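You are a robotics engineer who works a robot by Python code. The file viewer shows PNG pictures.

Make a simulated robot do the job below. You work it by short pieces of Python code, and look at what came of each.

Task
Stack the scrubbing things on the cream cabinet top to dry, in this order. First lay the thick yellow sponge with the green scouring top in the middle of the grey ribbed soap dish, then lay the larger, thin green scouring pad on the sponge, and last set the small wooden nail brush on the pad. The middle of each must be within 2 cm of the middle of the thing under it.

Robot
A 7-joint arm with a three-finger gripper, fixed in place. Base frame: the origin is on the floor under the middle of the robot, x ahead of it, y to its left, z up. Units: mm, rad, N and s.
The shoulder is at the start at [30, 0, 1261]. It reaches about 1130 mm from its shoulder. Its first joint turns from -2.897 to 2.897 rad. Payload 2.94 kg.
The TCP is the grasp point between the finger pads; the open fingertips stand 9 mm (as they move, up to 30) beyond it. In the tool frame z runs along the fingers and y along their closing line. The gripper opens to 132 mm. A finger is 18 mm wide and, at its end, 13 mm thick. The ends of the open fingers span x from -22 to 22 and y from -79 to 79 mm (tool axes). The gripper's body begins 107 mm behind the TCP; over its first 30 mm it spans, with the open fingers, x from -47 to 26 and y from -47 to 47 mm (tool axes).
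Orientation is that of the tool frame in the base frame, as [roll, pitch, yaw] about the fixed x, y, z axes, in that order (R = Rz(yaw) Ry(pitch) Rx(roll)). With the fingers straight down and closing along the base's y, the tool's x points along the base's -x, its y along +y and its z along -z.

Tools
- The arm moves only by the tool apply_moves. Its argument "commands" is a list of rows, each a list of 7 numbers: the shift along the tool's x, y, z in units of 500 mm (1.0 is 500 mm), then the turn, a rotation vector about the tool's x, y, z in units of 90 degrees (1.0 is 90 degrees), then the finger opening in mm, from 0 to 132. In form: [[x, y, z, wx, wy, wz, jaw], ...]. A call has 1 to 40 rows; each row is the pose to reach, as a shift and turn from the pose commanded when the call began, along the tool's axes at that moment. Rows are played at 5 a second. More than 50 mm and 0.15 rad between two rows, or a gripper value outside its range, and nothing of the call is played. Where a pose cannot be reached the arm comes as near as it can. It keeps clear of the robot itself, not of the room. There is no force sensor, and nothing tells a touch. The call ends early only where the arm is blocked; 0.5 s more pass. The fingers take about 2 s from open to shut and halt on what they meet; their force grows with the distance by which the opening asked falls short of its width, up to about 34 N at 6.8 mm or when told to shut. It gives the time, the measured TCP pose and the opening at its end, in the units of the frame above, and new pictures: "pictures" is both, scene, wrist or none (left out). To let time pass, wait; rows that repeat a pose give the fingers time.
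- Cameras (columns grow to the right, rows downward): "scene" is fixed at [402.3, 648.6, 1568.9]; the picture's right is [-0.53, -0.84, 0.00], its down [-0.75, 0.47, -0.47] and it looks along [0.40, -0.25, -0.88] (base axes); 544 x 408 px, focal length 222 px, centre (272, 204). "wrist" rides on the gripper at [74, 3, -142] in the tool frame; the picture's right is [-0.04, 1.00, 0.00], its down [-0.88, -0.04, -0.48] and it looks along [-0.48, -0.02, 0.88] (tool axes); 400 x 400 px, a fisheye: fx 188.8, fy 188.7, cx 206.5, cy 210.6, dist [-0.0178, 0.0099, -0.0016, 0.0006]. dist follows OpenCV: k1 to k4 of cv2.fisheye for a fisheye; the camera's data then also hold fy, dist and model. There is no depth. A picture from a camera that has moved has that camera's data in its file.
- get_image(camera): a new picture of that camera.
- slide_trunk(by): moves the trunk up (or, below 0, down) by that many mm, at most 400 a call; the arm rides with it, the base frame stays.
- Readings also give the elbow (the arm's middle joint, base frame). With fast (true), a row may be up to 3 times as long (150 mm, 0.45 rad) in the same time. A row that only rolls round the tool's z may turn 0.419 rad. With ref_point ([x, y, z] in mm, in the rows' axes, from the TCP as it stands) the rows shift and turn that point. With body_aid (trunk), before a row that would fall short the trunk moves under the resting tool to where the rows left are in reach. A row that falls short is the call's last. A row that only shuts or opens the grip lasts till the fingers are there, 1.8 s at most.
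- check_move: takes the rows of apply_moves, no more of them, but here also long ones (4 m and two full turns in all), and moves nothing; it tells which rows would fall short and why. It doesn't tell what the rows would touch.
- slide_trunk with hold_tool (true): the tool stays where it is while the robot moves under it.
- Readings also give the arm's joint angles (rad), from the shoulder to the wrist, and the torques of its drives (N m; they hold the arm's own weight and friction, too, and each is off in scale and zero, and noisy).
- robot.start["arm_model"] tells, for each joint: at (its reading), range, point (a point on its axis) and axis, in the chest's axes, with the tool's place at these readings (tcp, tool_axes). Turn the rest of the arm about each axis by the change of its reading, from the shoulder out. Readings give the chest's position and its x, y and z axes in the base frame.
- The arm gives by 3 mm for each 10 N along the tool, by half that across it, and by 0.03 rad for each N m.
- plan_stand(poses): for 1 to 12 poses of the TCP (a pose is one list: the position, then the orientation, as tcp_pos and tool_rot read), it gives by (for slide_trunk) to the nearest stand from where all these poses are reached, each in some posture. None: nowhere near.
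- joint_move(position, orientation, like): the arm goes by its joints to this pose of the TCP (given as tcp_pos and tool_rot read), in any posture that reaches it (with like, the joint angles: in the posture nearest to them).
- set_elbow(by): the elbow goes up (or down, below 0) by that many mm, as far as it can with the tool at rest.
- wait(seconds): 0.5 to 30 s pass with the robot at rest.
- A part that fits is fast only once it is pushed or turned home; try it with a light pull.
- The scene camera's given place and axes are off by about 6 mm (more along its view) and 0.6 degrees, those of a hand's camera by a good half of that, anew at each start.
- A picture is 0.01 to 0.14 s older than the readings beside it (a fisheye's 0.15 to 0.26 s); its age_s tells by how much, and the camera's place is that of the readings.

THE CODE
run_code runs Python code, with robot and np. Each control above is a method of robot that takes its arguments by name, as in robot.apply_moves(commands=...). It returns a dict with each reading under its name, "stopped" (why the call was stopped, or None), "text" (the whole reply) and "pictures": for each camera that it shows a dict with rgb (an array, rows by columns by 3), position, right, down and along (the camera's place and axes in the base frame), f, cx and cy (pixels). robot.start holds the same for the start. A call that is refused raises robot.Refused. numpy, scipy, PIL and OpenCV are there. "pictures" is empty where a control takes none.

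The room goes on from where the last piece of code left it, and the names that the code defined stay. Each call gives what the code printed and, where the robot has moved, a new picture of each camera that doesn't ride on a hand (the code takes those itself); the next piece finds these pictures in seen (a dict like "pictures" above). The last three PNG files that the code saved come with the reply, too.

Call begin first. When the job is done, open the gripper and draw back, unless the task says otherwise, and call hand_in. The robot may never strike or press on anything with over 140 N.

Request:
begin()

```text
The code runs in /workdir/runs/start0.
time_s: 0.0
tcp_pos: [408.2, 357.7, 1055.7]
tool_rot: [-3.14, -0.002, 3.14]
grip_width: 132.0
joint angles: [-0.754, 0.091, 0.712, 1.616, 0.0, 0.719, 0.754]
joint torques: [0.46, -23.96, -18.5, -10.25, 0.11, 0.02, 0.03]
elbow: [184.4, 144.7, 1607.6]
trunk travel left (down, up): [-325.0, 215.0]
chest position: [4.5, 4.6, 1260.4]
chest axes: [[1.0, 0.0, -0.0033], [0.0, 1.0, -0.0035], [0.0033, 0.0035, 1.0]]
at 0 s; pictures: scene
```

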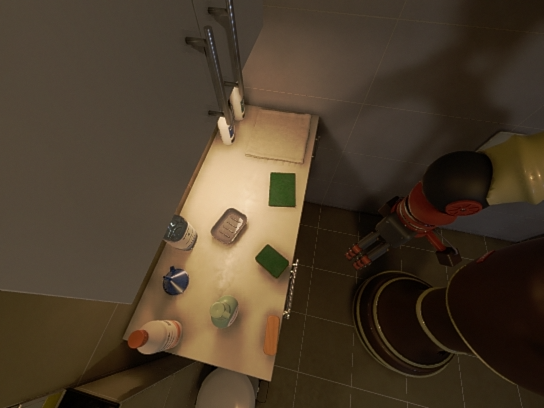

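```python
from PIL import Image
import cv2
print({k:(v if k!='pictures' else None) for k,v in robot.start.items()})
p=robot.start['pictures']['scene']
print({k:v for k,v in p.items() if k!='rgb'})
im=Image.fromarray(p['rgb']).crop((110,80,350,400)).resize((960,1280),Image.LANCZOS); im.save('s0.png')
r=robot.get_image(camera='wrist')
w=r['pictures']['wrist']
print({k:v for k,v in w.items() if k!='rgb'})
Image.fromarray(w['rgb']).resize((1000,1000),Image.LANCZOS).save('w0.png')
```

```text
{'stopped': None, 'text': 'time_s: 0.0\ntcp_pos: [408.2, 357.7, 1055.7]\ntool_rot: [-3.14, -0.002, 3.14]\ngrip_width: 132.0\njoint angles: [-0.754, 0.091, 0.712, 1.616, 0.0, 0.719, 0.754]\njoint torques: [0.46, -23.96, -18.5, -10.25, 0.11, 0.02, 0.03]\nelbow: [184.4, 144.7, 1607.6]\ntrunk travel left (down, up): [-325.0, 215.0]\nchest position: [4.5, 4.6, 1260.4]\nchest axes: [[1.0, 0.0, -0.0033], [0.0, 1.0, -0.0035], [0.0033, 0.0035, 1.0]]', 'time_s': 0.0, 'tcp_pos': [408.2, 357.7, 1055.7], 'tool_rot': [-3.14, -0.002, 3.14], 'grip_width': 132.0, 'joint angles': [-0.754, 0.091, 0.712, 1.616, 0.0, 0.719, 0.754], 'joint torques': [0.46, -23.96, -18.5, -10.25, 0.11, 0.02, 0.03], 'elbow': [184.4, 144.7, 1607.6], 'trunk travel left (down, up)': [-325.0, 215.0], 'chest position': [4.5, 4.6, 1260.4], 'chest axes': [[1.0, 0.0, -0.0033], [0.0, 1.0, -0.0035], [0.0033, 0.0035, 1.0]], 'pictures': None, 'arm_model': {'at': [-0.75468, 0.09163, 0.71209, 1.61548, 0.00035, 0.71908, 0.75433], 'range': [[-2.86234, 2.86234], [-1.46608, 2.05949], [-0.45379, 1.65806], [0.03491, 2.56563], [-2.86234, 2.86234], [-2.00713, 2.00713], [-3.00197, 3.00197]], 'point': [[26.5, -3.8, -176.8], [25.9, -4.5, 1.2], [40.1, 8.8, 223.9], [177.9, 138.3, 350.1], [264.5, 219.8, 279.0], [400.4, 347.7, 69.4], [400.8, 348.1, -0.6]],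 'axis': [[0.0033, 0.0035, -1.0], [-0.685, 0.7285, 0.0003], [-0.685, 0.7285, 0.0003], [-0.685, 0.7285, 0.0003], [0.4842, 0.4556, -0.747], [-0.6848, 0.7287, 0.0006], [0.0055, 0.006, -1.0]], 'slides': [False, False, False, False, False, False, False], 'tcp': [401.9, 349.3, -198.6], 'tool_axes': [[-1.0, 0.0, -0.0055], [0.0, 1.0, 0.006], [0.0055, 0.006, -1.0]]}}
{'position': array([ 402.3,  648.6, 1568.9]), 'right': array([-0.5347, -0.845 ,  0.    ]), 'down': array([-0.7462,  0.4722, -0.4692]), 'along': array([ 0.3965, -0.2509, -0.8831]), 'f': 221.9, 'cx': 272.0, 'cy': 204.0, 'age_s': 0.091}
{'position': array([ 333.8,  359.6, 1198.1]), 'right': array([ 0.0421,  0.9991, -0.0021]), 'down': array([ 0.8785, -0.036 ,  0.4765]), 'along': array([ 0.4759, -0.0219, -0.8793]), 'f': 188.8, 'cx': 206.5, 'cy': 210.6, 'fy': 188.7, 'dist': array([-0.0178,  0.0099, -0.0016,  0.0006]), 'model': 'fisheye', 'age_s': 0.226}
at 0 s; pictures: s0.png, w0.png
```

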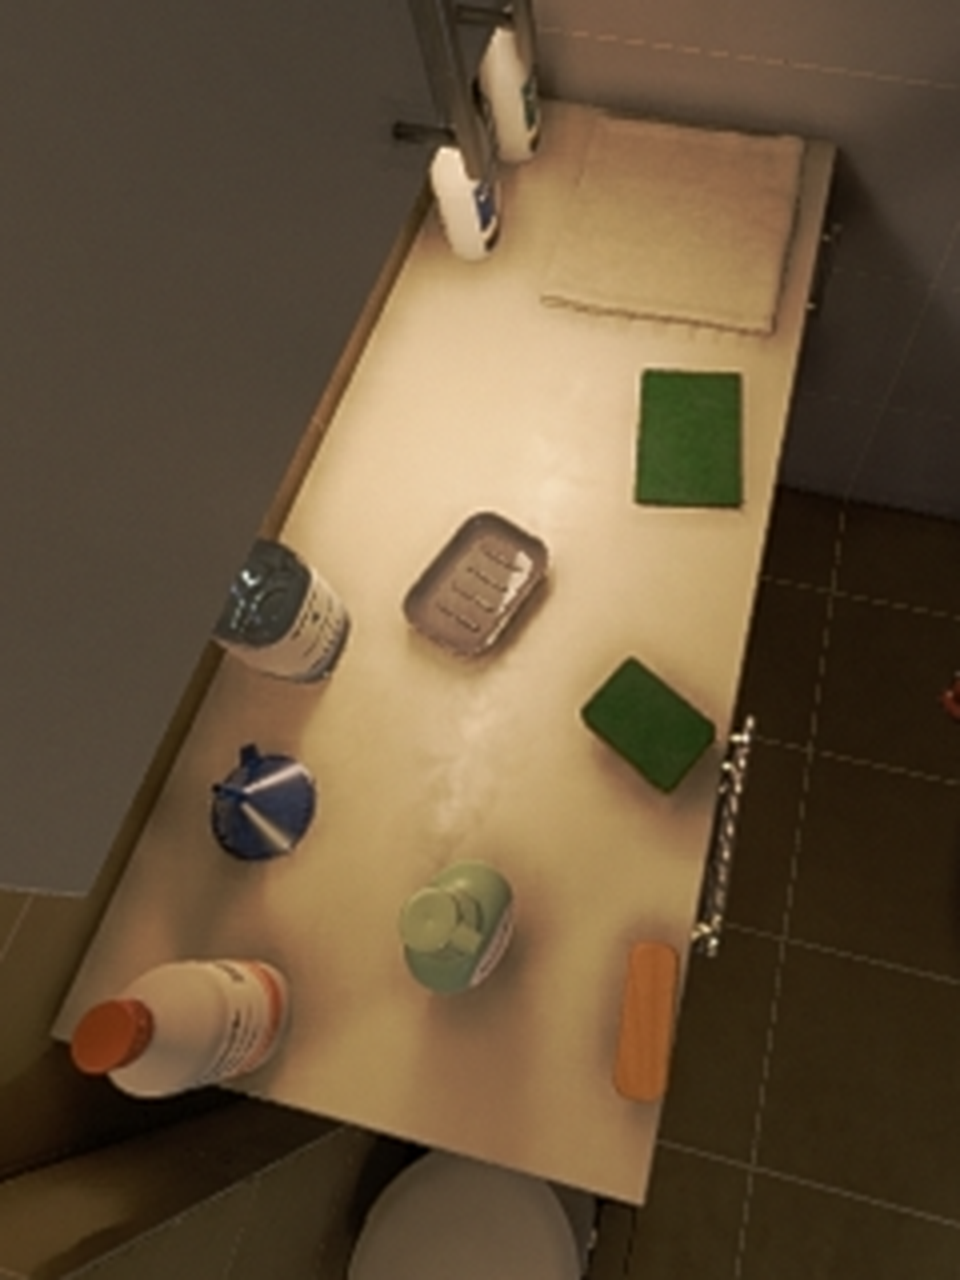

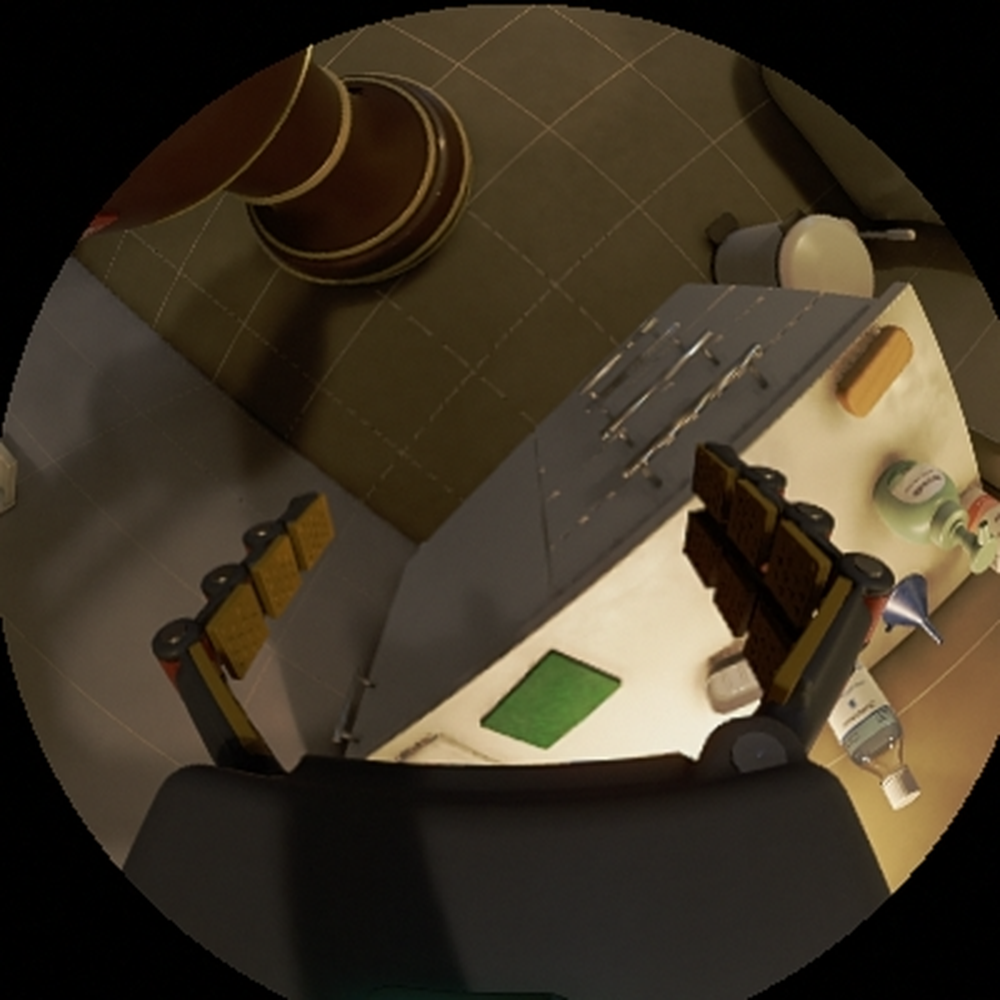

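```python
from scipy.spatial.transform import Rotation as Rot
def ray(c,u,v):
    if c.get('model')=='fisheye':
        K=np.array([[c['f'],0,c['cx']],[0,c['fy'],c['cy']],[0,0,1.]])
        x=(u-c['cx'])/c['f']; y=(v-c['cy'])/c['fy']; rd=np.hypot(x,y); k=c['dist']; th=rd
        for i in range(20): th=rd/(1+k[0]*th**2+k[1]*th**4+k[2]*th**6+k[3]*th**8)
        d=np.array([np.sin(th)*x/max(rd,1e-9),np.sin(th)*y/max(rd,1e-9),np.cos(th)])
    else:
        d=np.array([(u-c['cx'])/c['f'],(v-c['cy'])/c['f'],1.])
    d=d[0]*c['right']+d[1]*c['down']+d[2]*c['along']
    return np.array(c['position'],float),d/np.linalg.norm(d)
def proj(c,P):
    d=np.array(P,float)-c['position']; x,y,z=d@c['right'],d@c['down'],d@c['along']
    if c.get('model')=='fisheye':
        r=np.hypot(x,y); th=np.arctan2(r,z); k=c['dist']
        rd=th*(1+k[0]*th**2+k[1]*th**4+k[2]*th**6+k[3]*th**8)
        return np.array([c['cx']+c['f']*rd*x/r,c['cy']+c['fy']*rd*y/r])
    return np.array([c['cx']+c['f']*x/z,c['cy']+c['f']*y/z])
def onz(c,u,v,z):
    o,d=ray(c,u,v); return o+d*(z-o[2])/d[2]
def tri(rays):
    A=np.zeros((3,3));b=np.zeros(3)
    for o,d in rays:
        M=np.eye(3)-np.outer(d,d);A+=M;b+=M@o
    P=np.linalg.solve(A,b)
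    return P,[float(np.linalg.norm(np.cross(P-o,d))) for o,d in rays]
np.set_printoptions(precision=1,suppress=True)
S0=p;W0=w
def s(X,Y): return (110+X/4-.5,80+Y/4-.5)
def ww(X,Y): return (X/2.5-.5,Y/2.5-.5)
for n,a,b in [('pad',(742,506),(553,649)),('pad',(636,503),(621,683)),('pad',(643,370),(546,748)),('pad',(741,372),(481,724)),('corner',(645,1203),(908,283)),('brush',(648,1020),(880,372)),('funnel',(218,790),(941,642)),('towel',(773,332),(435,735))]:
    print(n,tri([ray(S0,*s(*a)),ray(W0,*ww(*b))]))
```

```text
pad (array([673.2, 378.5, 842.4]), [4.024849058493491, 4.024849058493668])
pad (array([729.8, 457.1, 842.5]), [1.4771869091153444, 1.477186909115465])
pad (array([854.6, 372. , 840.5]), [2.492019030995242, 2.492019030995409])
pad (array([798.8, 292. , 841.3]), [3.7496551697417004, 3.7496551697417417])
corner (array([287.2, 723.6, 839.2]), [2.8315169011446546, 2.8315169011446657])
brush (array([375.2, 666.3, 870.3]), [2.3788015924703445, 2.3788015924702677])
funnel (array([655. , 844.2, 927.9]), [1.5008482274280472, 1.5008482274280168])
towel (array([825.7, 231.4, 838.2]), [1.8173764799504029, 1.8173764799504664])
at 0 s; pictures: none, as the robot has not moved
```

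```python
for n,pts,z in [('sponge',[(632,656),(715,734),(668,795),(581,712)],868),('dish',[(485,505),(555,548),(475,665),(398,610)],855),('brush',[(630,942),(677,945),(660,1102),(613,1098)],866),('top',[(645,1203),(836,147),(52,1030),(440,190)],836),('soap',[(432,920)],990),('soapb',[(470,925)],840),('bottle',[(310,640)],840),('handle',[(400,130),(480,180)],1300)]:
    P=np.array([onz(S0,*s(*a),z) for a in pts]);print(n,P,P.mean(0))
Image.fromarray(S0['rgb']).resize((1632,1224),Image.LANCZOS).point(lambda x:255*(x/255)**.6).save('s0.png')
```

```text
sponge [[601.4 540.  868. ]
 [512.8 518.4 868. ]
 [493.9 574.5 868. ]
 [583.9 598.4 868. ]] [548.  557.8 868. ]
dish [[796.8 576.1 855. ]
 [725.4 543.5 855. ]
 [668.  651.9 855. ]
 [746.4 685.4 855. ]] [734.1 614.2 855. ]
brush [[424.5 651.3 866. ]
 [405.1 624.2 866. ]
 [333.7 684.2 866. ]
 [352.2 709.2 866. ]] [378.9 667.2 866. ]
top [[ 289.6  723.8  836. ]
 [1011.2    2.7  836. ]
 [ 597.1 1027.2  836. ]
 [1197.9  430.   836. ]] [774.  545.9 836. ]
soap [[492.9 743.4 990. ]] [492.9 743.4 990. ]
soapb [[498.2 745.6 840. ]] [498.2 745.6 840. ]
bottle [[768.9 761.4 840. ]] [768.9 761.4 840. ]
handle [[ 736.8  567.1 1300. ]
 [ 690.5  551.5 1300. ]] [ 713.6  559.3 1300. ]
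at 0 s; pictures: s0.png
```

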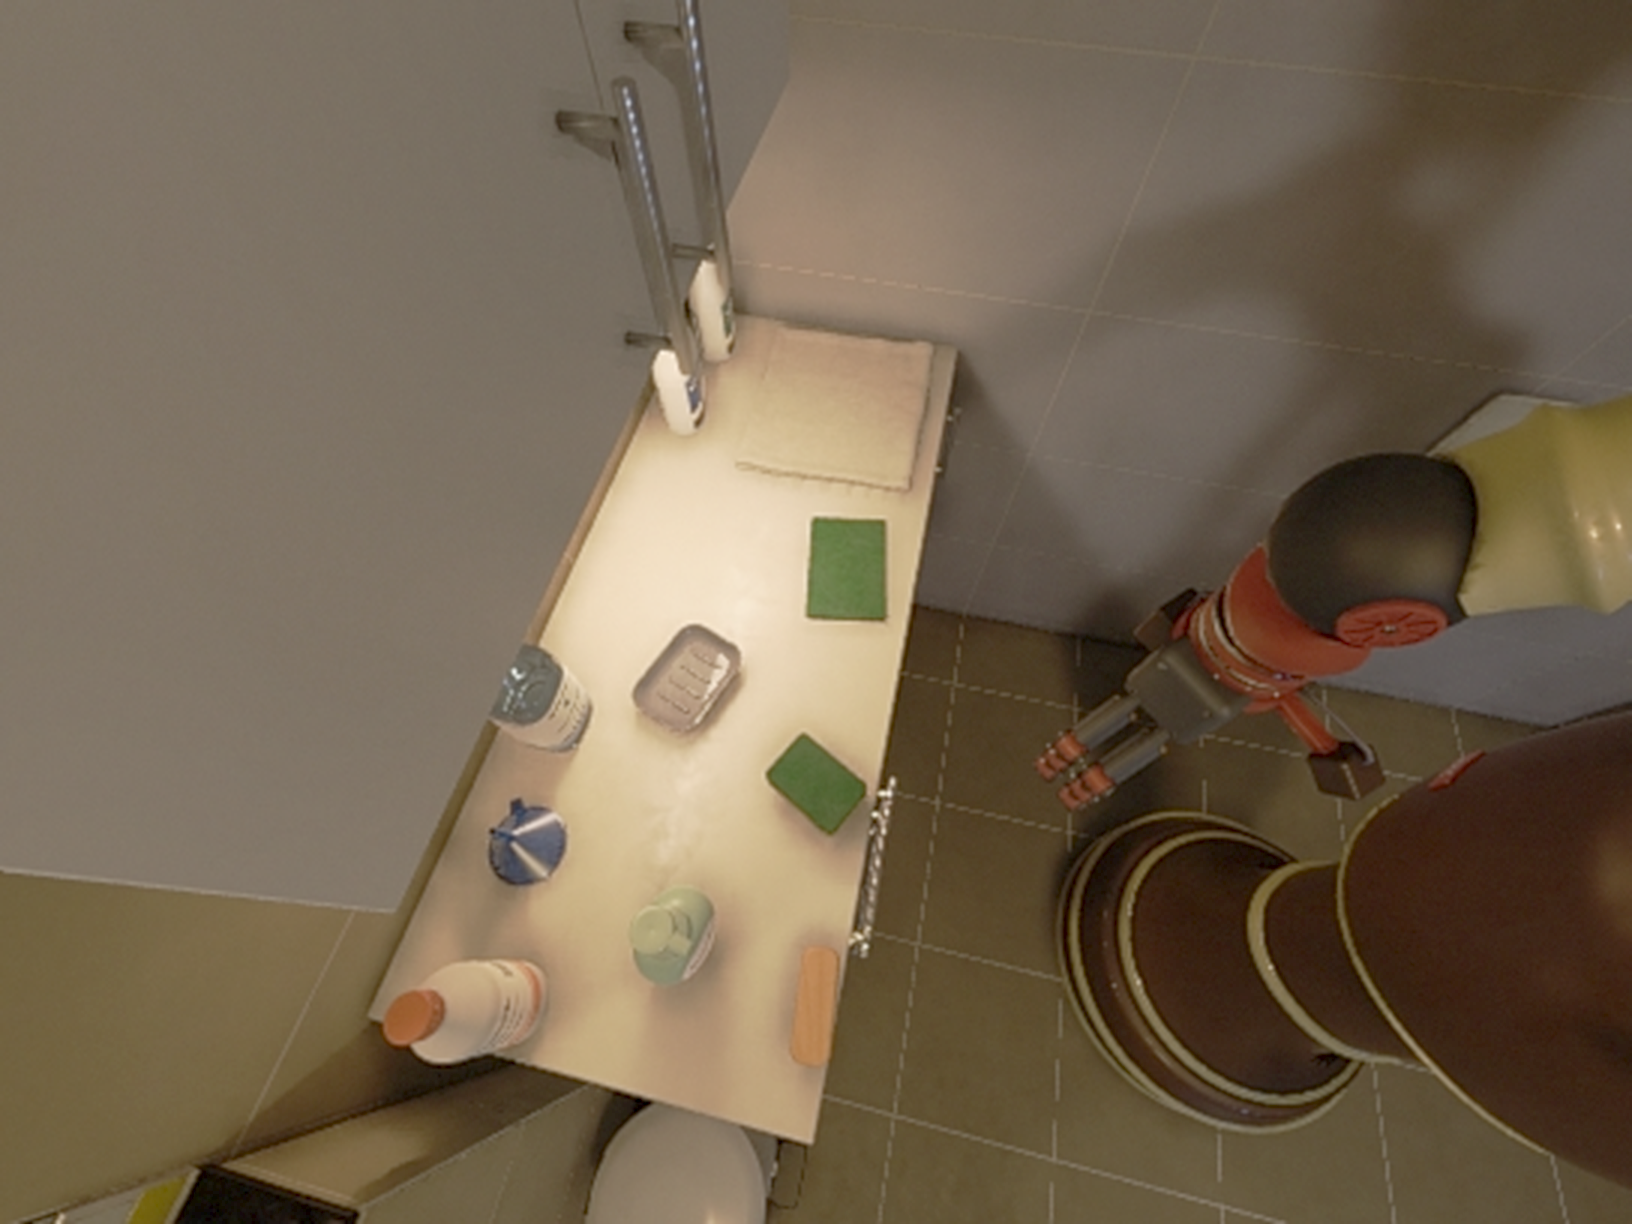

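```python
for uv in [(395,912),(790,75)]:
    for z in (1100,1200,1300,1400):
        P=onz(S0,uv[0]/3,uv[1]/3,z); print(uv,z,P,'n',(P[0]+P[1])/2**.5,'t',(P[0]-P[1])/2**.5)
st={'r':robot.start,'jaw':132}
def pose():
    r=st['r']; return np.array(r['tcp_pos'],float),Rot.from_euler('xyz',r['tool_rot'])
def Rd(yaw,tilt=0,side=0):
    # yaw deg: heading of tool -x ; tilt>0: fingers point forward along heading
    return Rot.from_euler('z',yaw,degrees=True)*Rot.from_euler('y',-tilt,degrees=True)*Rot.from_euler('x',side,degrees=True)*Rot.from_matrix(np.diag([-1.,1,-1]))
def rows(P,R=None,jaw=None,step=30,astep=.1):
    P0,R0=pose()
    if R is None:R=R0
    if jaw is None: jaw=st['jaw']
    d=R0.inv().apply(np.array(P,float)-P0); w=(R0.inv()*R).as_rotvec()
    n=int(max(1,np.ceil(np.linalg.norm(d)/step),np.ceil(np.linalg.norm(w)/astep)))
    n=min(n,40)
    return [[*map(float,d*k/n/500),*map(float,w*k/n/(np.pi/2)),float(jaw)] for k in range(1,n+1)]
def show(r):
    print('tcp',r['tcp_pos'],r['tool_rot'],'grip',r['grip_width'],'stop',r['stopped'],'elbow',r['elbow'],'\n q',r['joint angles'],'tau',r['joint torques'])
def move(P,R=None,jaw=None,step=30,astep=.1,**k):
    c=rows(P,R,jaw,step,astep)
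    r=robot.apply_moves(commands=c,**k); st['r']=r
    if jaw is not None: st['jaw']=jaw
    show(r)
    if r['stopped']: print(r['text'])
    return r
def grip(j,n=2):
    r=robot.apply_moves(commands=[[0,0,0,0,0,0,float(j)]]*n); st['r']=r; st['jaw']=j; show(r); return r
def chk(P,R=None):
    print(robot.check_move(commands=rows(P,R))['text'])
def wpic(name,scale=2.5,g=1):
    st['r']=robot.wait(seconds=0.5)
    c=robot.get_image(camera='wrist')['pictures']['wrist']
    Image.fromarray(c['rgb']).resize((int(400*scale),)*2,Image.LANCZOS).point(lambda x:255*(x/255)**g).save(name+'.png'); return c
chk([430,430,1080],Rd(45,40))
```

```text
(395, 912) 1100 [ 573.   861.2 1100. ] n 1014.1128438439803 t -203.82106659456406
(395, 912) 1200 [ 536.6  815.9 1200. ] n 956.314949304625 t -197.49548195214186
(395, 912) 1300 [ 500.2  770.5 1300. ] n 898.5170547652693 t -191.16989730971974
(395, 912) 1400 [ 463.8  725.2 1400. ] n 840.719160225914 t -184.8443126672976
(790, 75) 1100 [1349.5   92.2 1100. ] n 1019.4038420641594 t 889.0555743030659
(790, 75) 1200 [1147.5  210.8 1200. ] n 960.4775623210978 t 662.3087253993951
(790, 75) 1300 [ 945.5  329.5 1300. ] n 901.551282578036 t 435.5618764957242
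(790, 75) 1400 [ 743.5  448.2 1400. ] n 842.6250028349742 t 208.8150275920535
every row is in reach
at 0 s; pictures: scene
```

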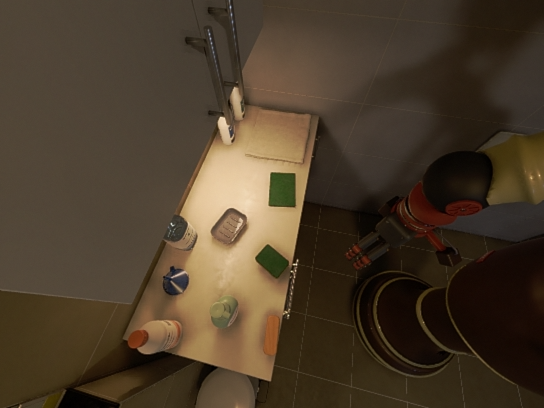

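```python
move([430,430,1080],Rd(45,45))
W1=wpic('w1',g=.7)
```

```text
tcp [428.2, 427.7, 1082.4] [-3.137, 0.788, -2.351] grip 132.0 stop None elbow [74.1, 45.8, 1532.1] 
 q [-0.836, -0.695, 1.648, 1.377, -1.005, 0.042, 1.035] tau [0.82, -12.82, -21.24, -12.32, 0.17, -0.91, 0.06]
at 4 s; pictures: scene, w1.png
```

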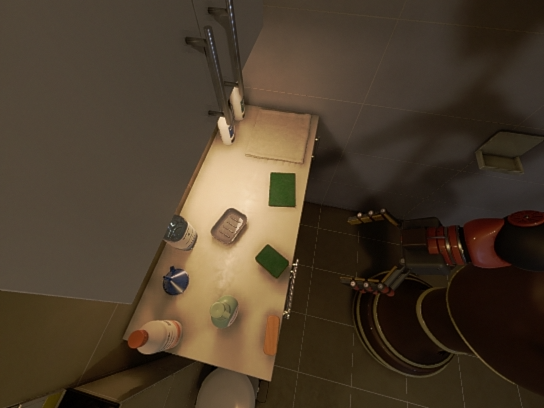

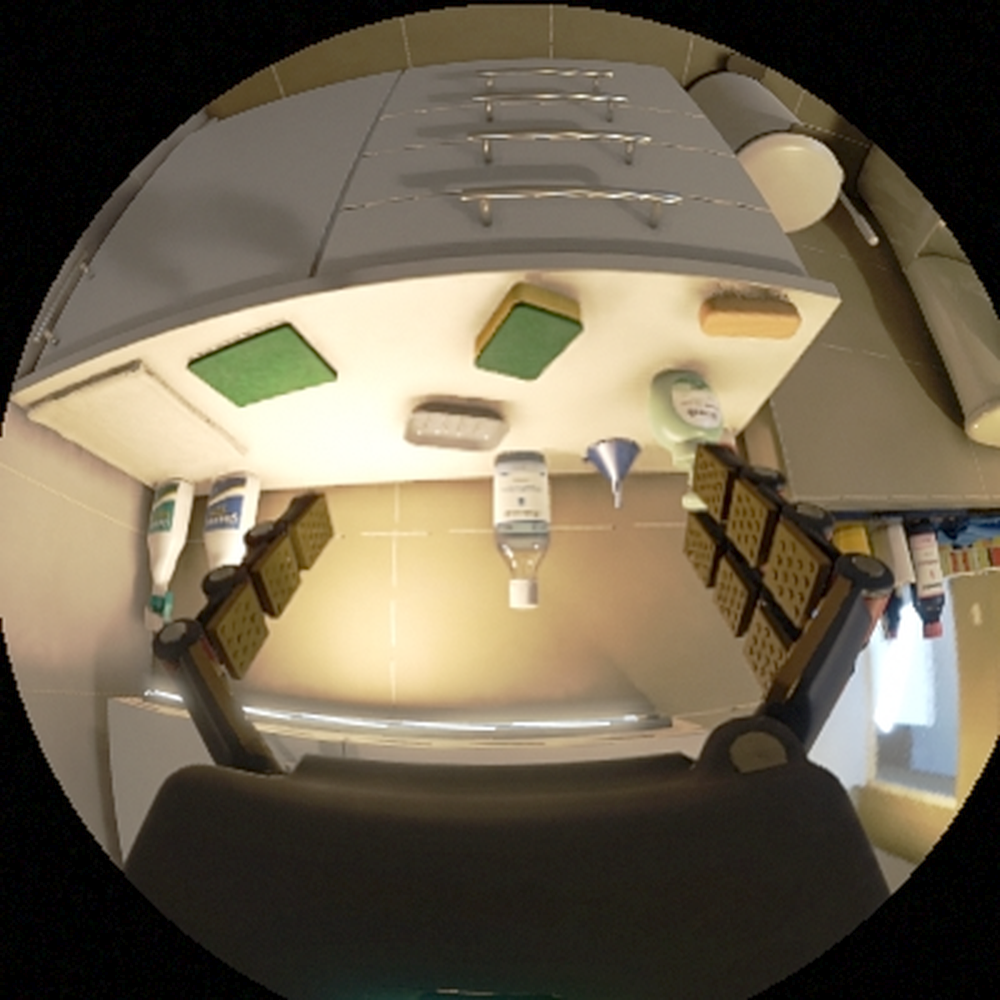

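```python
def nt(P): P=np.array(P); return np.array([(P[...,0]+P[...,1])/2**.5,(P[...,0]-P[...,1])/2**.5,P[...,2]]).T
def xy(n,t,z): return np.array([(n+t)/2**.5,(n-t)/2**.5,z])
print(tri([ray(S0,790/3,75/3),ray(W1,*ww(108,698))]))
# plane of edge from the scene
o,d1=ray(S0,395/3,912/3);o,d2=ray(S0,790/3,75/3);N=np.cross(d1,d2)
for uv in [(108,698),(345,742),(500,748),(600,748),(690,740)]:
    o2,d=ray(W1,*ww(*uv)); P=o2+d*((o-o2)@N)/(d@N); print(uv,nt(P))
for n,a,b in [('pad',(742,506),(287,323)),('pad',(636,503),(337,378)),('pad',(643,370),(241,406)),('pad',(741,372),(188,366)),('corner',(645,1203),(840,298)),('sp',(632,656),(475,366)),('sp',(715,734),(518,301)),('sp',(668,795),(583,323)),('sp',(581,712),(533,380)),('funnel',(218,790),(617,508)),('brush',(648,1020),(750,324)),('dish',(478,585),(456,429))]:
    P,e=tri([ray(S0,*s(*a)),ray(W1,*ww(*b))]);print(n,P,nt(P),e[0])
Image.fromarray(W1['rgb']).crop((20,250,380,330)).resize((1440,320),Image.LANCZOS).save('a.png')
Image.fromarray(W1['rgb']).crop((140,100,340,200)).resize((1400,700),Image.LANCZOS).save('b.png')
Image.fromarray(seen['scene']['rgb']).crop((330,170,544,330)).resize((1070,800),Image.LANCZOS).point(lambda x:255*(x/255)**.6).save('c.png')
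```

```text
(array([1103.5,  238.1, 1220.9]), [1.642940748163529, 1.6429407481632239])
(108, 698) [ 948.8  610.1 1219.7]
(345, 742) [ 946.2  202.8 1220.8]
(500, 748) [ 945.8   32.7 1220.1]
(600, 748) [ 942.9  -70.1 1224.3]
(690, 740) [ 941.5 -167.4 1225.8]
pad [675.  376.4 841.9] [743.5 211.1 841.9] 1.8177402052085714
pad [730.  456.8 843.7] [839.1 193.2 843.7] 0.6002918386484462
pad [852.9 373.3 843. ] [867.  339.2 843. ] 2.7809207324607903
pad [797.9 293.  843.3] [771.4 357.  843.3] 3.748922928652665
corner [289.8 723.7 837.7] [ 716.6 -306.8  837.7] 0.018973278420219043
sp [599.7 541.2 869.6] [806.7  41.3 869.6] 1.4546319743811769
sp [514.  517.2 862.1] [729.1  -2.3 862.1] 0.2534700599663764
sp [494.8 573.9 864.2] [755.6 -55.9 864.2] 0.3757292375805038
sp [582.4 599.3 868.7] [835.6 -11.9 868.7] 1.5158678084024593
funnel [659.7 843.4 925.4] [1062.8 -129.9  925.4] 2.4474268621705018
brush [378.5 665.7 869.5] [ 738.4 -203.1  869.5] 1.0426835435441812
dish [730.2 617.4 854.7] [952.9  79.7 854.7] 0.3840162677552697
at 4 s; pictures: a.png, b.png, c.png
```

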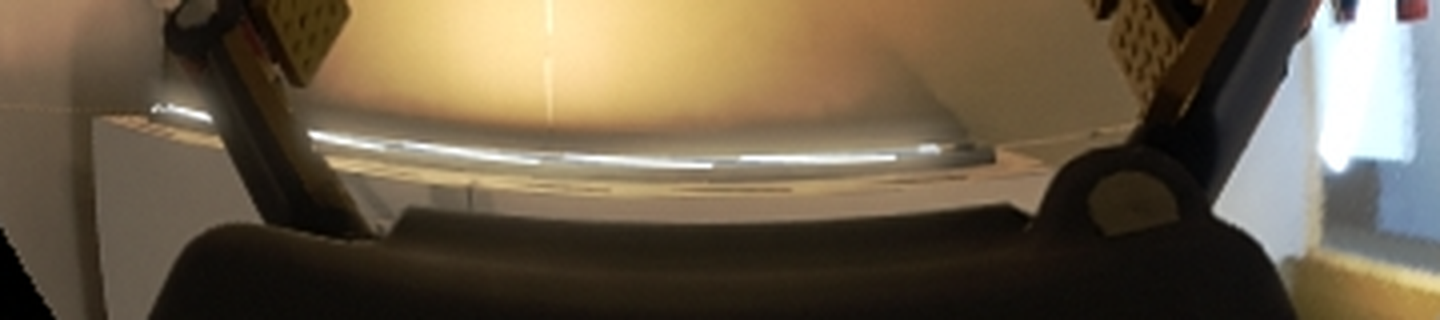

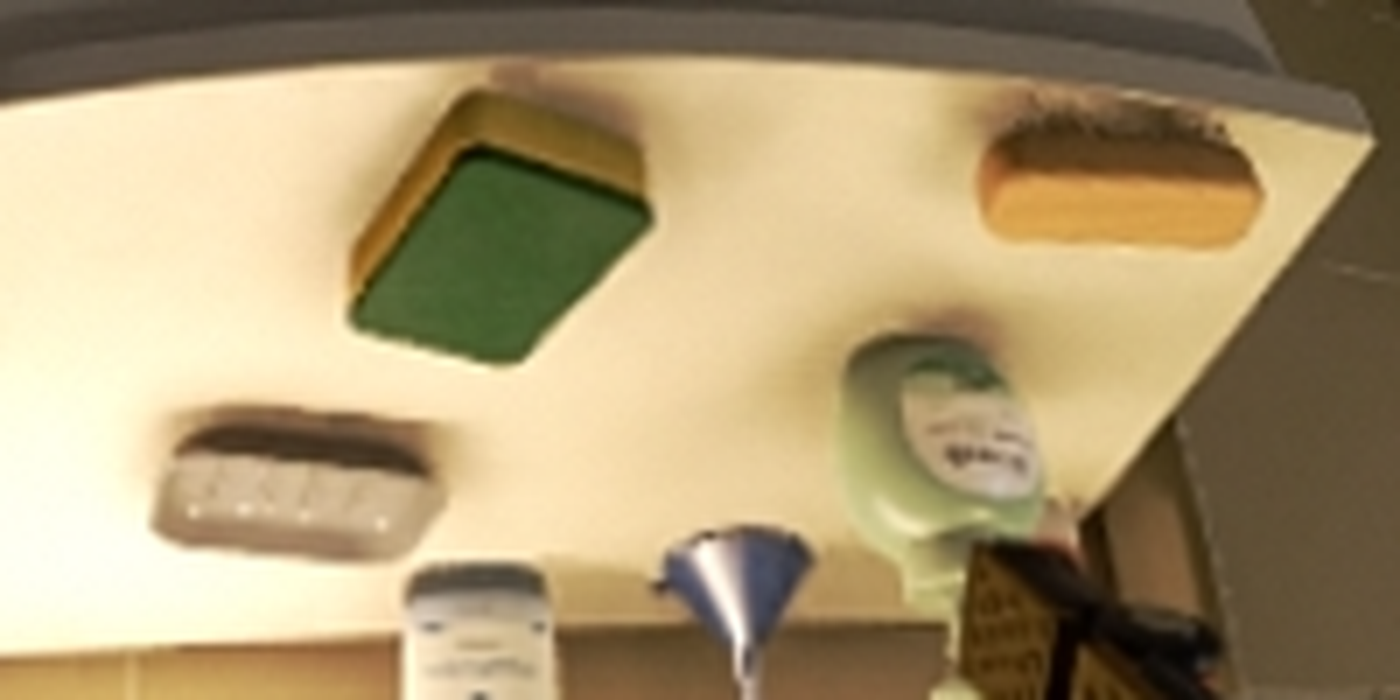

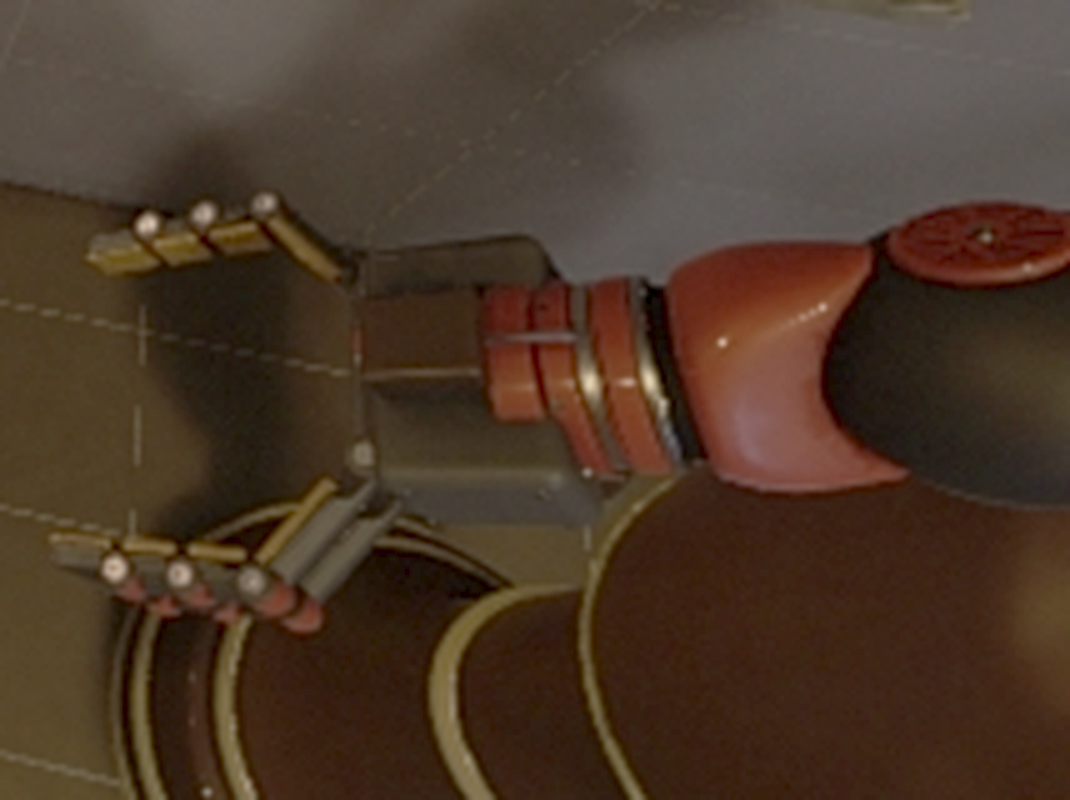

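```python
def clear(P=None,R=None,el=None):
    P0,R0=pose()
    if P is None:P=P0
    if R is None:R=R0
    if el is None: el=np.array(st['r']['elbow'])
    Wc=np.array(P)+R.apply([0,0,-268])
    pts=nt(np.array([Wc+(el-Wc)*a for a in np.linspace(0,1,30)]+[Wc+(np.array(P)-Wc)*a for a in np.linspace(0,1,10)]))
    def db(lo,hi): return np.linalg.norm(np.maximum(0,np.maximum(np.array(lo)-pts,pts-np.array(hi))),axis=1).min()
    print('wrist nt',nt(Wc),'axis dist cab %.0f handles %.0f'%(db([944,-200,1218],[1200,620,2000]),db([895,150,1240],[950,260,1600])))
P=xy(790,60,980);R=Rd(45,15)
clear(P,R);chk(P,R)
move(P,R);clear()
W2=wpic('w2')
```

```text
wrist nt [ 720.6   60.  1238.9] axis dist cab 211 handles 192
would fall short: row 5, 6, 7, 8 (row 5: the arm can't take that pose from this posture; short by 27.0 mm and 0.07 rad; another posture of the arm reaches the last pose; with body_aid the robot looks for a place from which the rows are in reach)
tcp [530.1, 478.7, 1020.4] [3.139, 0.488, -2.356] grip 132.0 stop None elbow [254.0, 216.2, 1593.8] 
 q [-0.757, 0.541, 0.291, 1.763, -2.833, -0.054, 2.806] tau [0.11, -31.49, -17.79, -9.93, 0.22, 1.14, 0.11]
wrist nt [ 587.7   37.1 1257.1] axis dist cab 296 handles 287
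at 9 s; pictures: scene, w2.png
```

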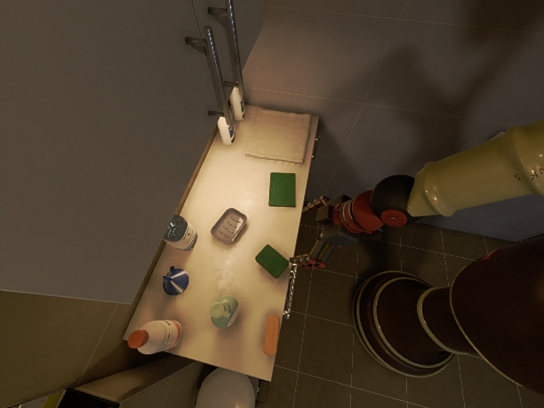

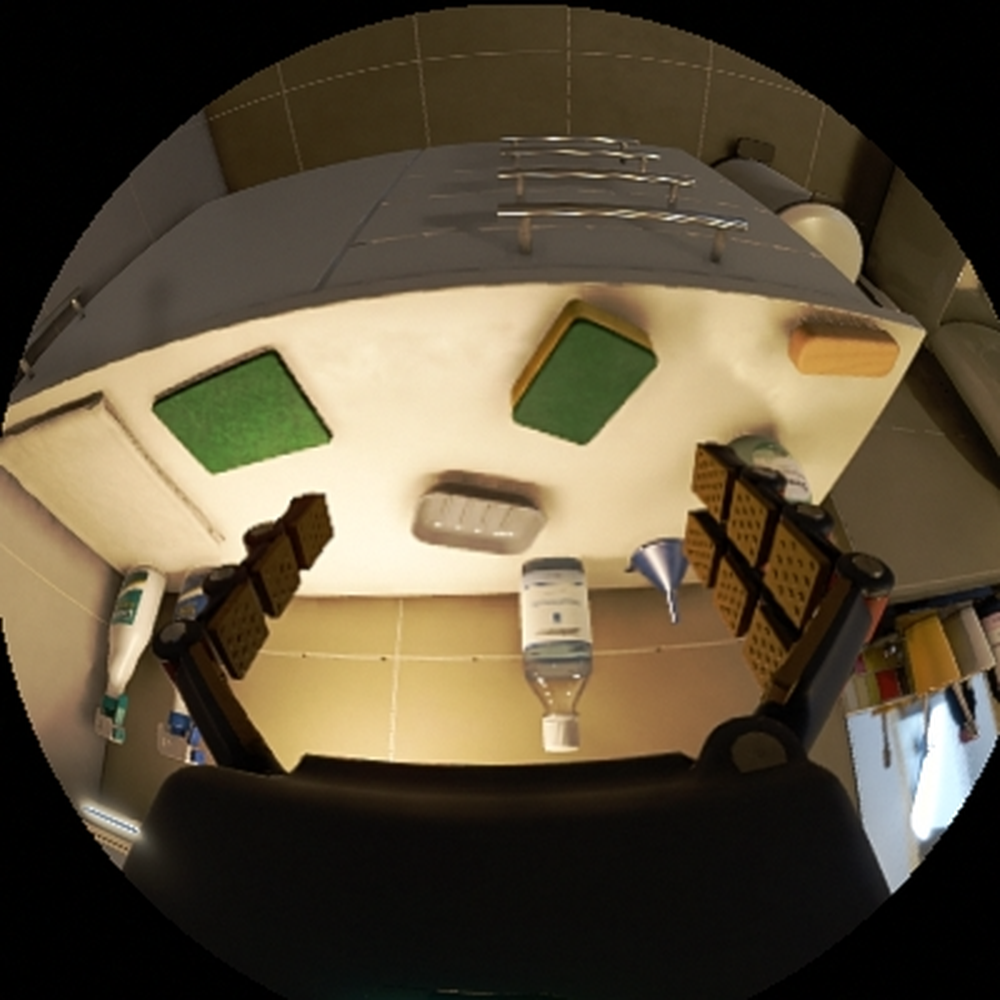

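```python
def eul(R): return [float(a) for a in R.as_euler('xyz')]
r=robot.joint_move(position=[430,430,1080],orientation=eul(Rd(45,0)),like=[-0.78,0.1,0.7,1.6,0,0.72,0]); st['r']=r; show(r)
r=robot.slide_trunk(by=-200,hold_tool=True); st['r']=r; print(r['text'])
```

```text
tcp [430.4, 429.7, 1081.1] [3.141, 0.0, -2.356] grip 132.0 stop None elbow [201.8, 184.3, 1609.7] 
 q [-0.82, 0.52, -0.024, 1.847, 0.0, 0.792, 0.035] tau [0.74, -29.66, -15.98, -10.56, 0.19, 0.03, 0.02]
time_s: 17.0
tcp_pos: [431.1, 429.9, 1079.9]
tool_rot: [3.141, 0.0, -2.356]
grip_width: 132.0
joint angles: [-0.819, 0.396, -0.162, 1.689, 0.0, 1.215, 0.033]
joint torques: [0.12, -27.89, -16.65, -13.91, 0.12, 0.09, 0.07]
elbow: [149.7, 128.9, 1452.4]
trunk travel left (down, up): [-104.0, 436.0]
chest position: [3.3, 4.7, 1039.9]
chest axes: [[1.0, 0.0, -0.0034], [0.0, 1.0, -0.004], [0.0034, 0.004, 1.0]]
at 17 s; pictures: scene
```

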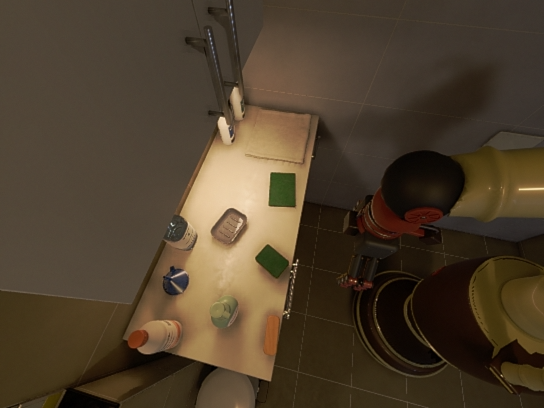

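```python
_move=move
def move(P,R=None,jaw=None,step=30,astep=.1,**k):
    t=robot.check_move(commands=rows(P,R,jaw,step,astep))['text']
    if 'every row is in reach' not in t: raise RuntimeError(t)
    r=_move(P,R,jaw,step,astep,**k); clear(); return r
move(xy(790,60,980),Rd(45,10))
W3=wpic('w3')
move(xy(900,80,940),Rd(35,20))
W4=wpic('w4')
```

```text
tcp [601.6, 516.9, 980.3] [-3.142, 0.174, -2.357] grip 132.0 stop None elbow [265.7, 210.5, 1362.4] 
 q [-0.731, 0.749, -0.127, 1.326, 0.012, 1.014, -0.059] tau [0.51, -36.45, -20.4, -13.65, 0.2, -0.23, 0.05]
wrist nt [ 744.5   60.  1244.3] axis dist cab 192 handles 173
tcp [691.3, 580.1, 939.9] [3.139, 0.344, -2.527] grip 132.0 stop None elbow [308.9, 250.7, 1289.3] 
 q [-0.731, 0.962, -0.134, 1.066, -0.047, 0.901, 0.14] tau [0.83, -40.6, -21.65, -13.82, 0.13, -0.71, 0.01]
wrist nt [ 809.8   64.  1192.2] axis dist cab 135 handles 130
at 22 s; pictures: scene, w3.png, w4.png
```

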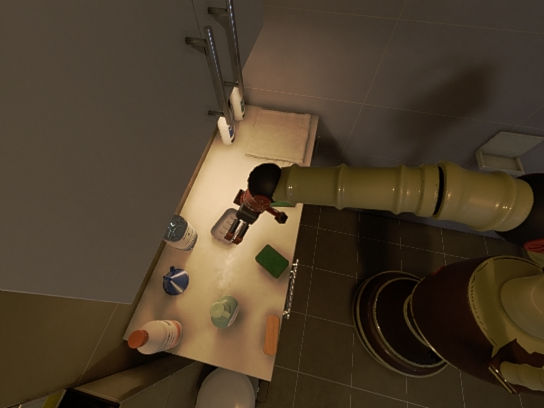

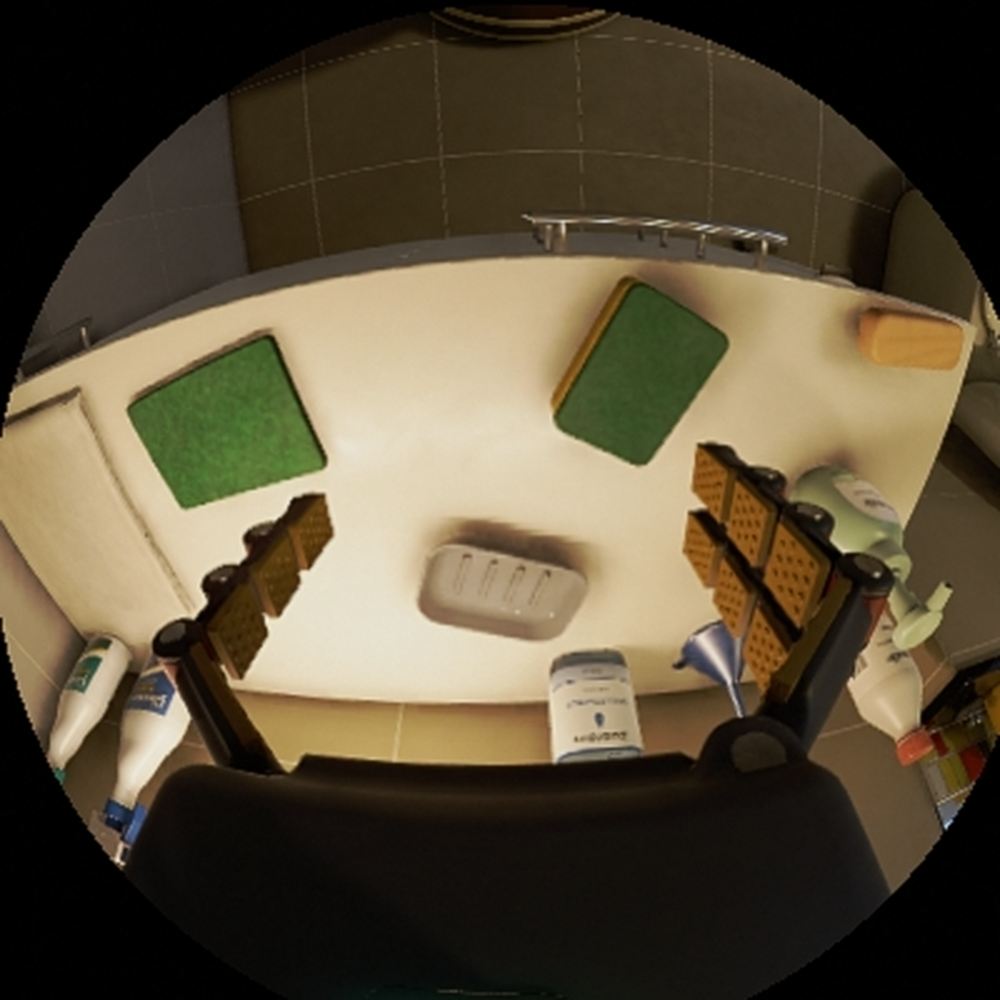

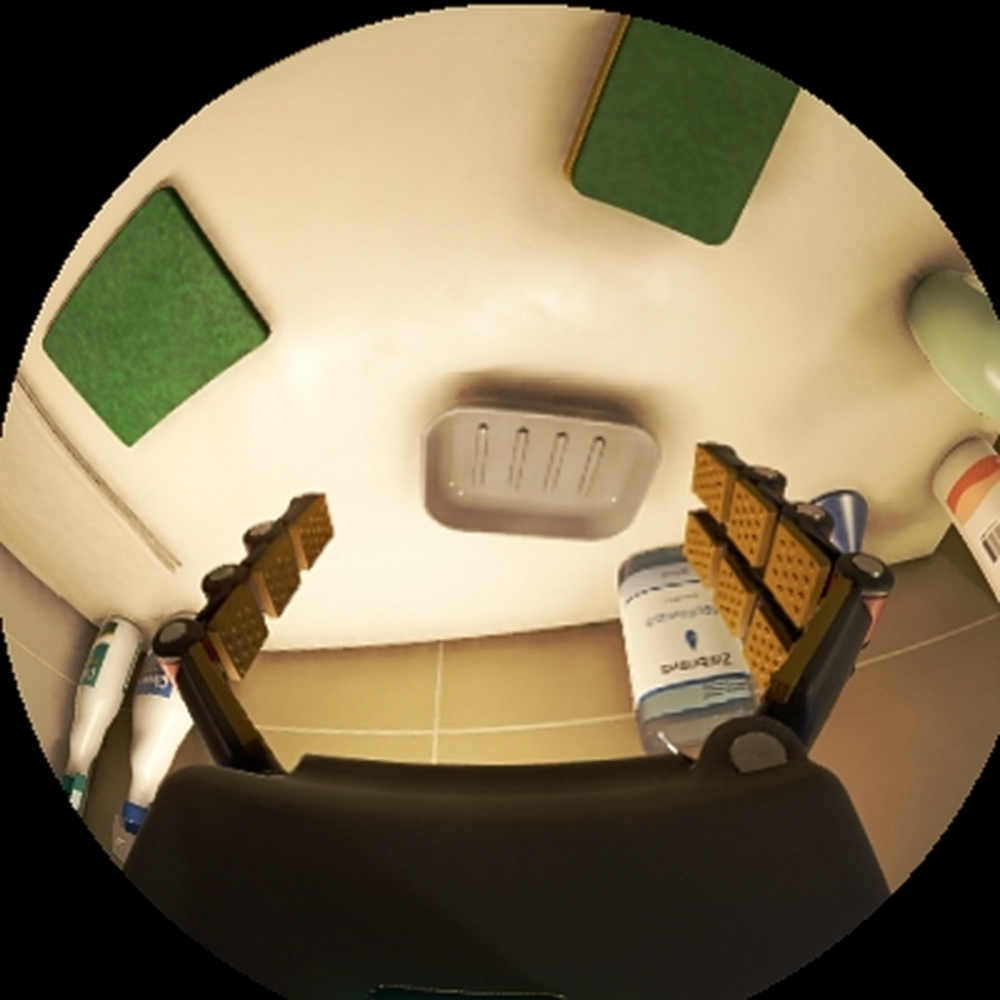

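```python
def projv(c,P):
    d=P-c['position']; x,y,z=d@c['right'],d@c['down'],d@c['along']
    if c.get('model')=='fisheye':
        r=np.hypot(x,y)+1e-9; th=np.arctan2(r,z); k=c['dist']
        rd=th*(1+k[0]*th**2+k[1]*th**4+k[2]*th**6+k[3]*th**8)
        return np.stack([c['cx']+c['f']*rd*x/r,c['cy']+c['fy']*rd*y/r],-1)
    return np.stack([c['cx']+c['f']*x/z,c['cy']+c['f']*y/z],-1)
def ortho(c,ctr,z,head=0,half=90,sc=3,grid=20):
    # image right = +y' (left of heading), image down = heading (like the wrist picture)
    a=np.radians(head); f=np.array([np.cos(a),np.sin(a),0]); l=np.array([-np.sin(a),np.cos(a),0])
    g=(np.arange(2*half*sc)+.5)/sc-half
    P=np.array([ctr[0],ctr[1],z])+g[None,:,None]*l+g[:,None,None]*f
    uv=projv(c,P).astype(np.float32)
    im=cv2.remap(c['rgb'],uv[...,0],uv[...,1],cv2.INTER_CUBIC)
    o=im.copy()
    for k in range(-(half//grid)*grid,half+1,grid):
        q=int((k+half)*sc); col=(255,0,0) if k==0 else (0,160,255)
        cv2.line(o,(q,0),(q,o.shape[0]),col,1);cv2.line(o,(0,q),(o.shape[1],q),col,1)
    return cv2.addWeighted(im,.6,o,.4,0)
def sv(ims,name): Image.fromarray(np.hstack(ims)).save(name+'.png')
for n,l in [('padA',[(W1,287,323),(W2,273,349),(W3,271,334),(W4,166,184)]),('padB',[(W1,337,378),(W2,332,440),(W3,327,467),(W4,269,337)]),('padC',[(W1,241,406),(W2,215,474),(W3,185,510),(W4,131,447)]),('padD',[(W1,188,366),(W2,152,407),(W3,127,410),(W4,42,345)]),
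  ('sp1',[(W2,512,418),(W3,553,421),(W4,570,186)]),('sp2',[(W2,585,447),(W3,643,468),(W4,726,249)]),('rib1',[(W3,466,554),(W4,483,425)]),('rib4',[(W3,546,570),(W4,600,438)])]:
    P,e=tri([ray(c,*ww(u,v)) for c,u,v in l]);print(n,P,np.array(e))
sv([ortho(c,(732,616),856,29) for c in (W2,W3,W4)],'a')
sv([ortho(c,(548,558),867,104.5) for c in (W1,W2,W3)],'b')
sv([ortho(c,(764,375),843,146) for c in (W2,W3,W4)],'c')
```

```text
padA [671.7 378.2 842.8] [0.8 0.7 2.6 1.7]
padB [730.7 458.7 842.5] [1.1 0.2 2.4 1.9]
padC [850.5 375.4 844.1] [1.6 1.3 2.9 1.4]
padD [792.2 295.6 846.4] [2.2 1.  3.4 1.6]
sp1 [598.4 542.2 869.1] [0.5 1.3 0.9]
sp2 [581.  600.8 873.6] [1.7 2.  2.6]
rib1 [718.7 576.7 853.4] [1.8 1.8]
rib4 [691.5 630.4 854.7] [1.5 1.5]
at 22 s; pictures: a.png, b.png, c.png
```

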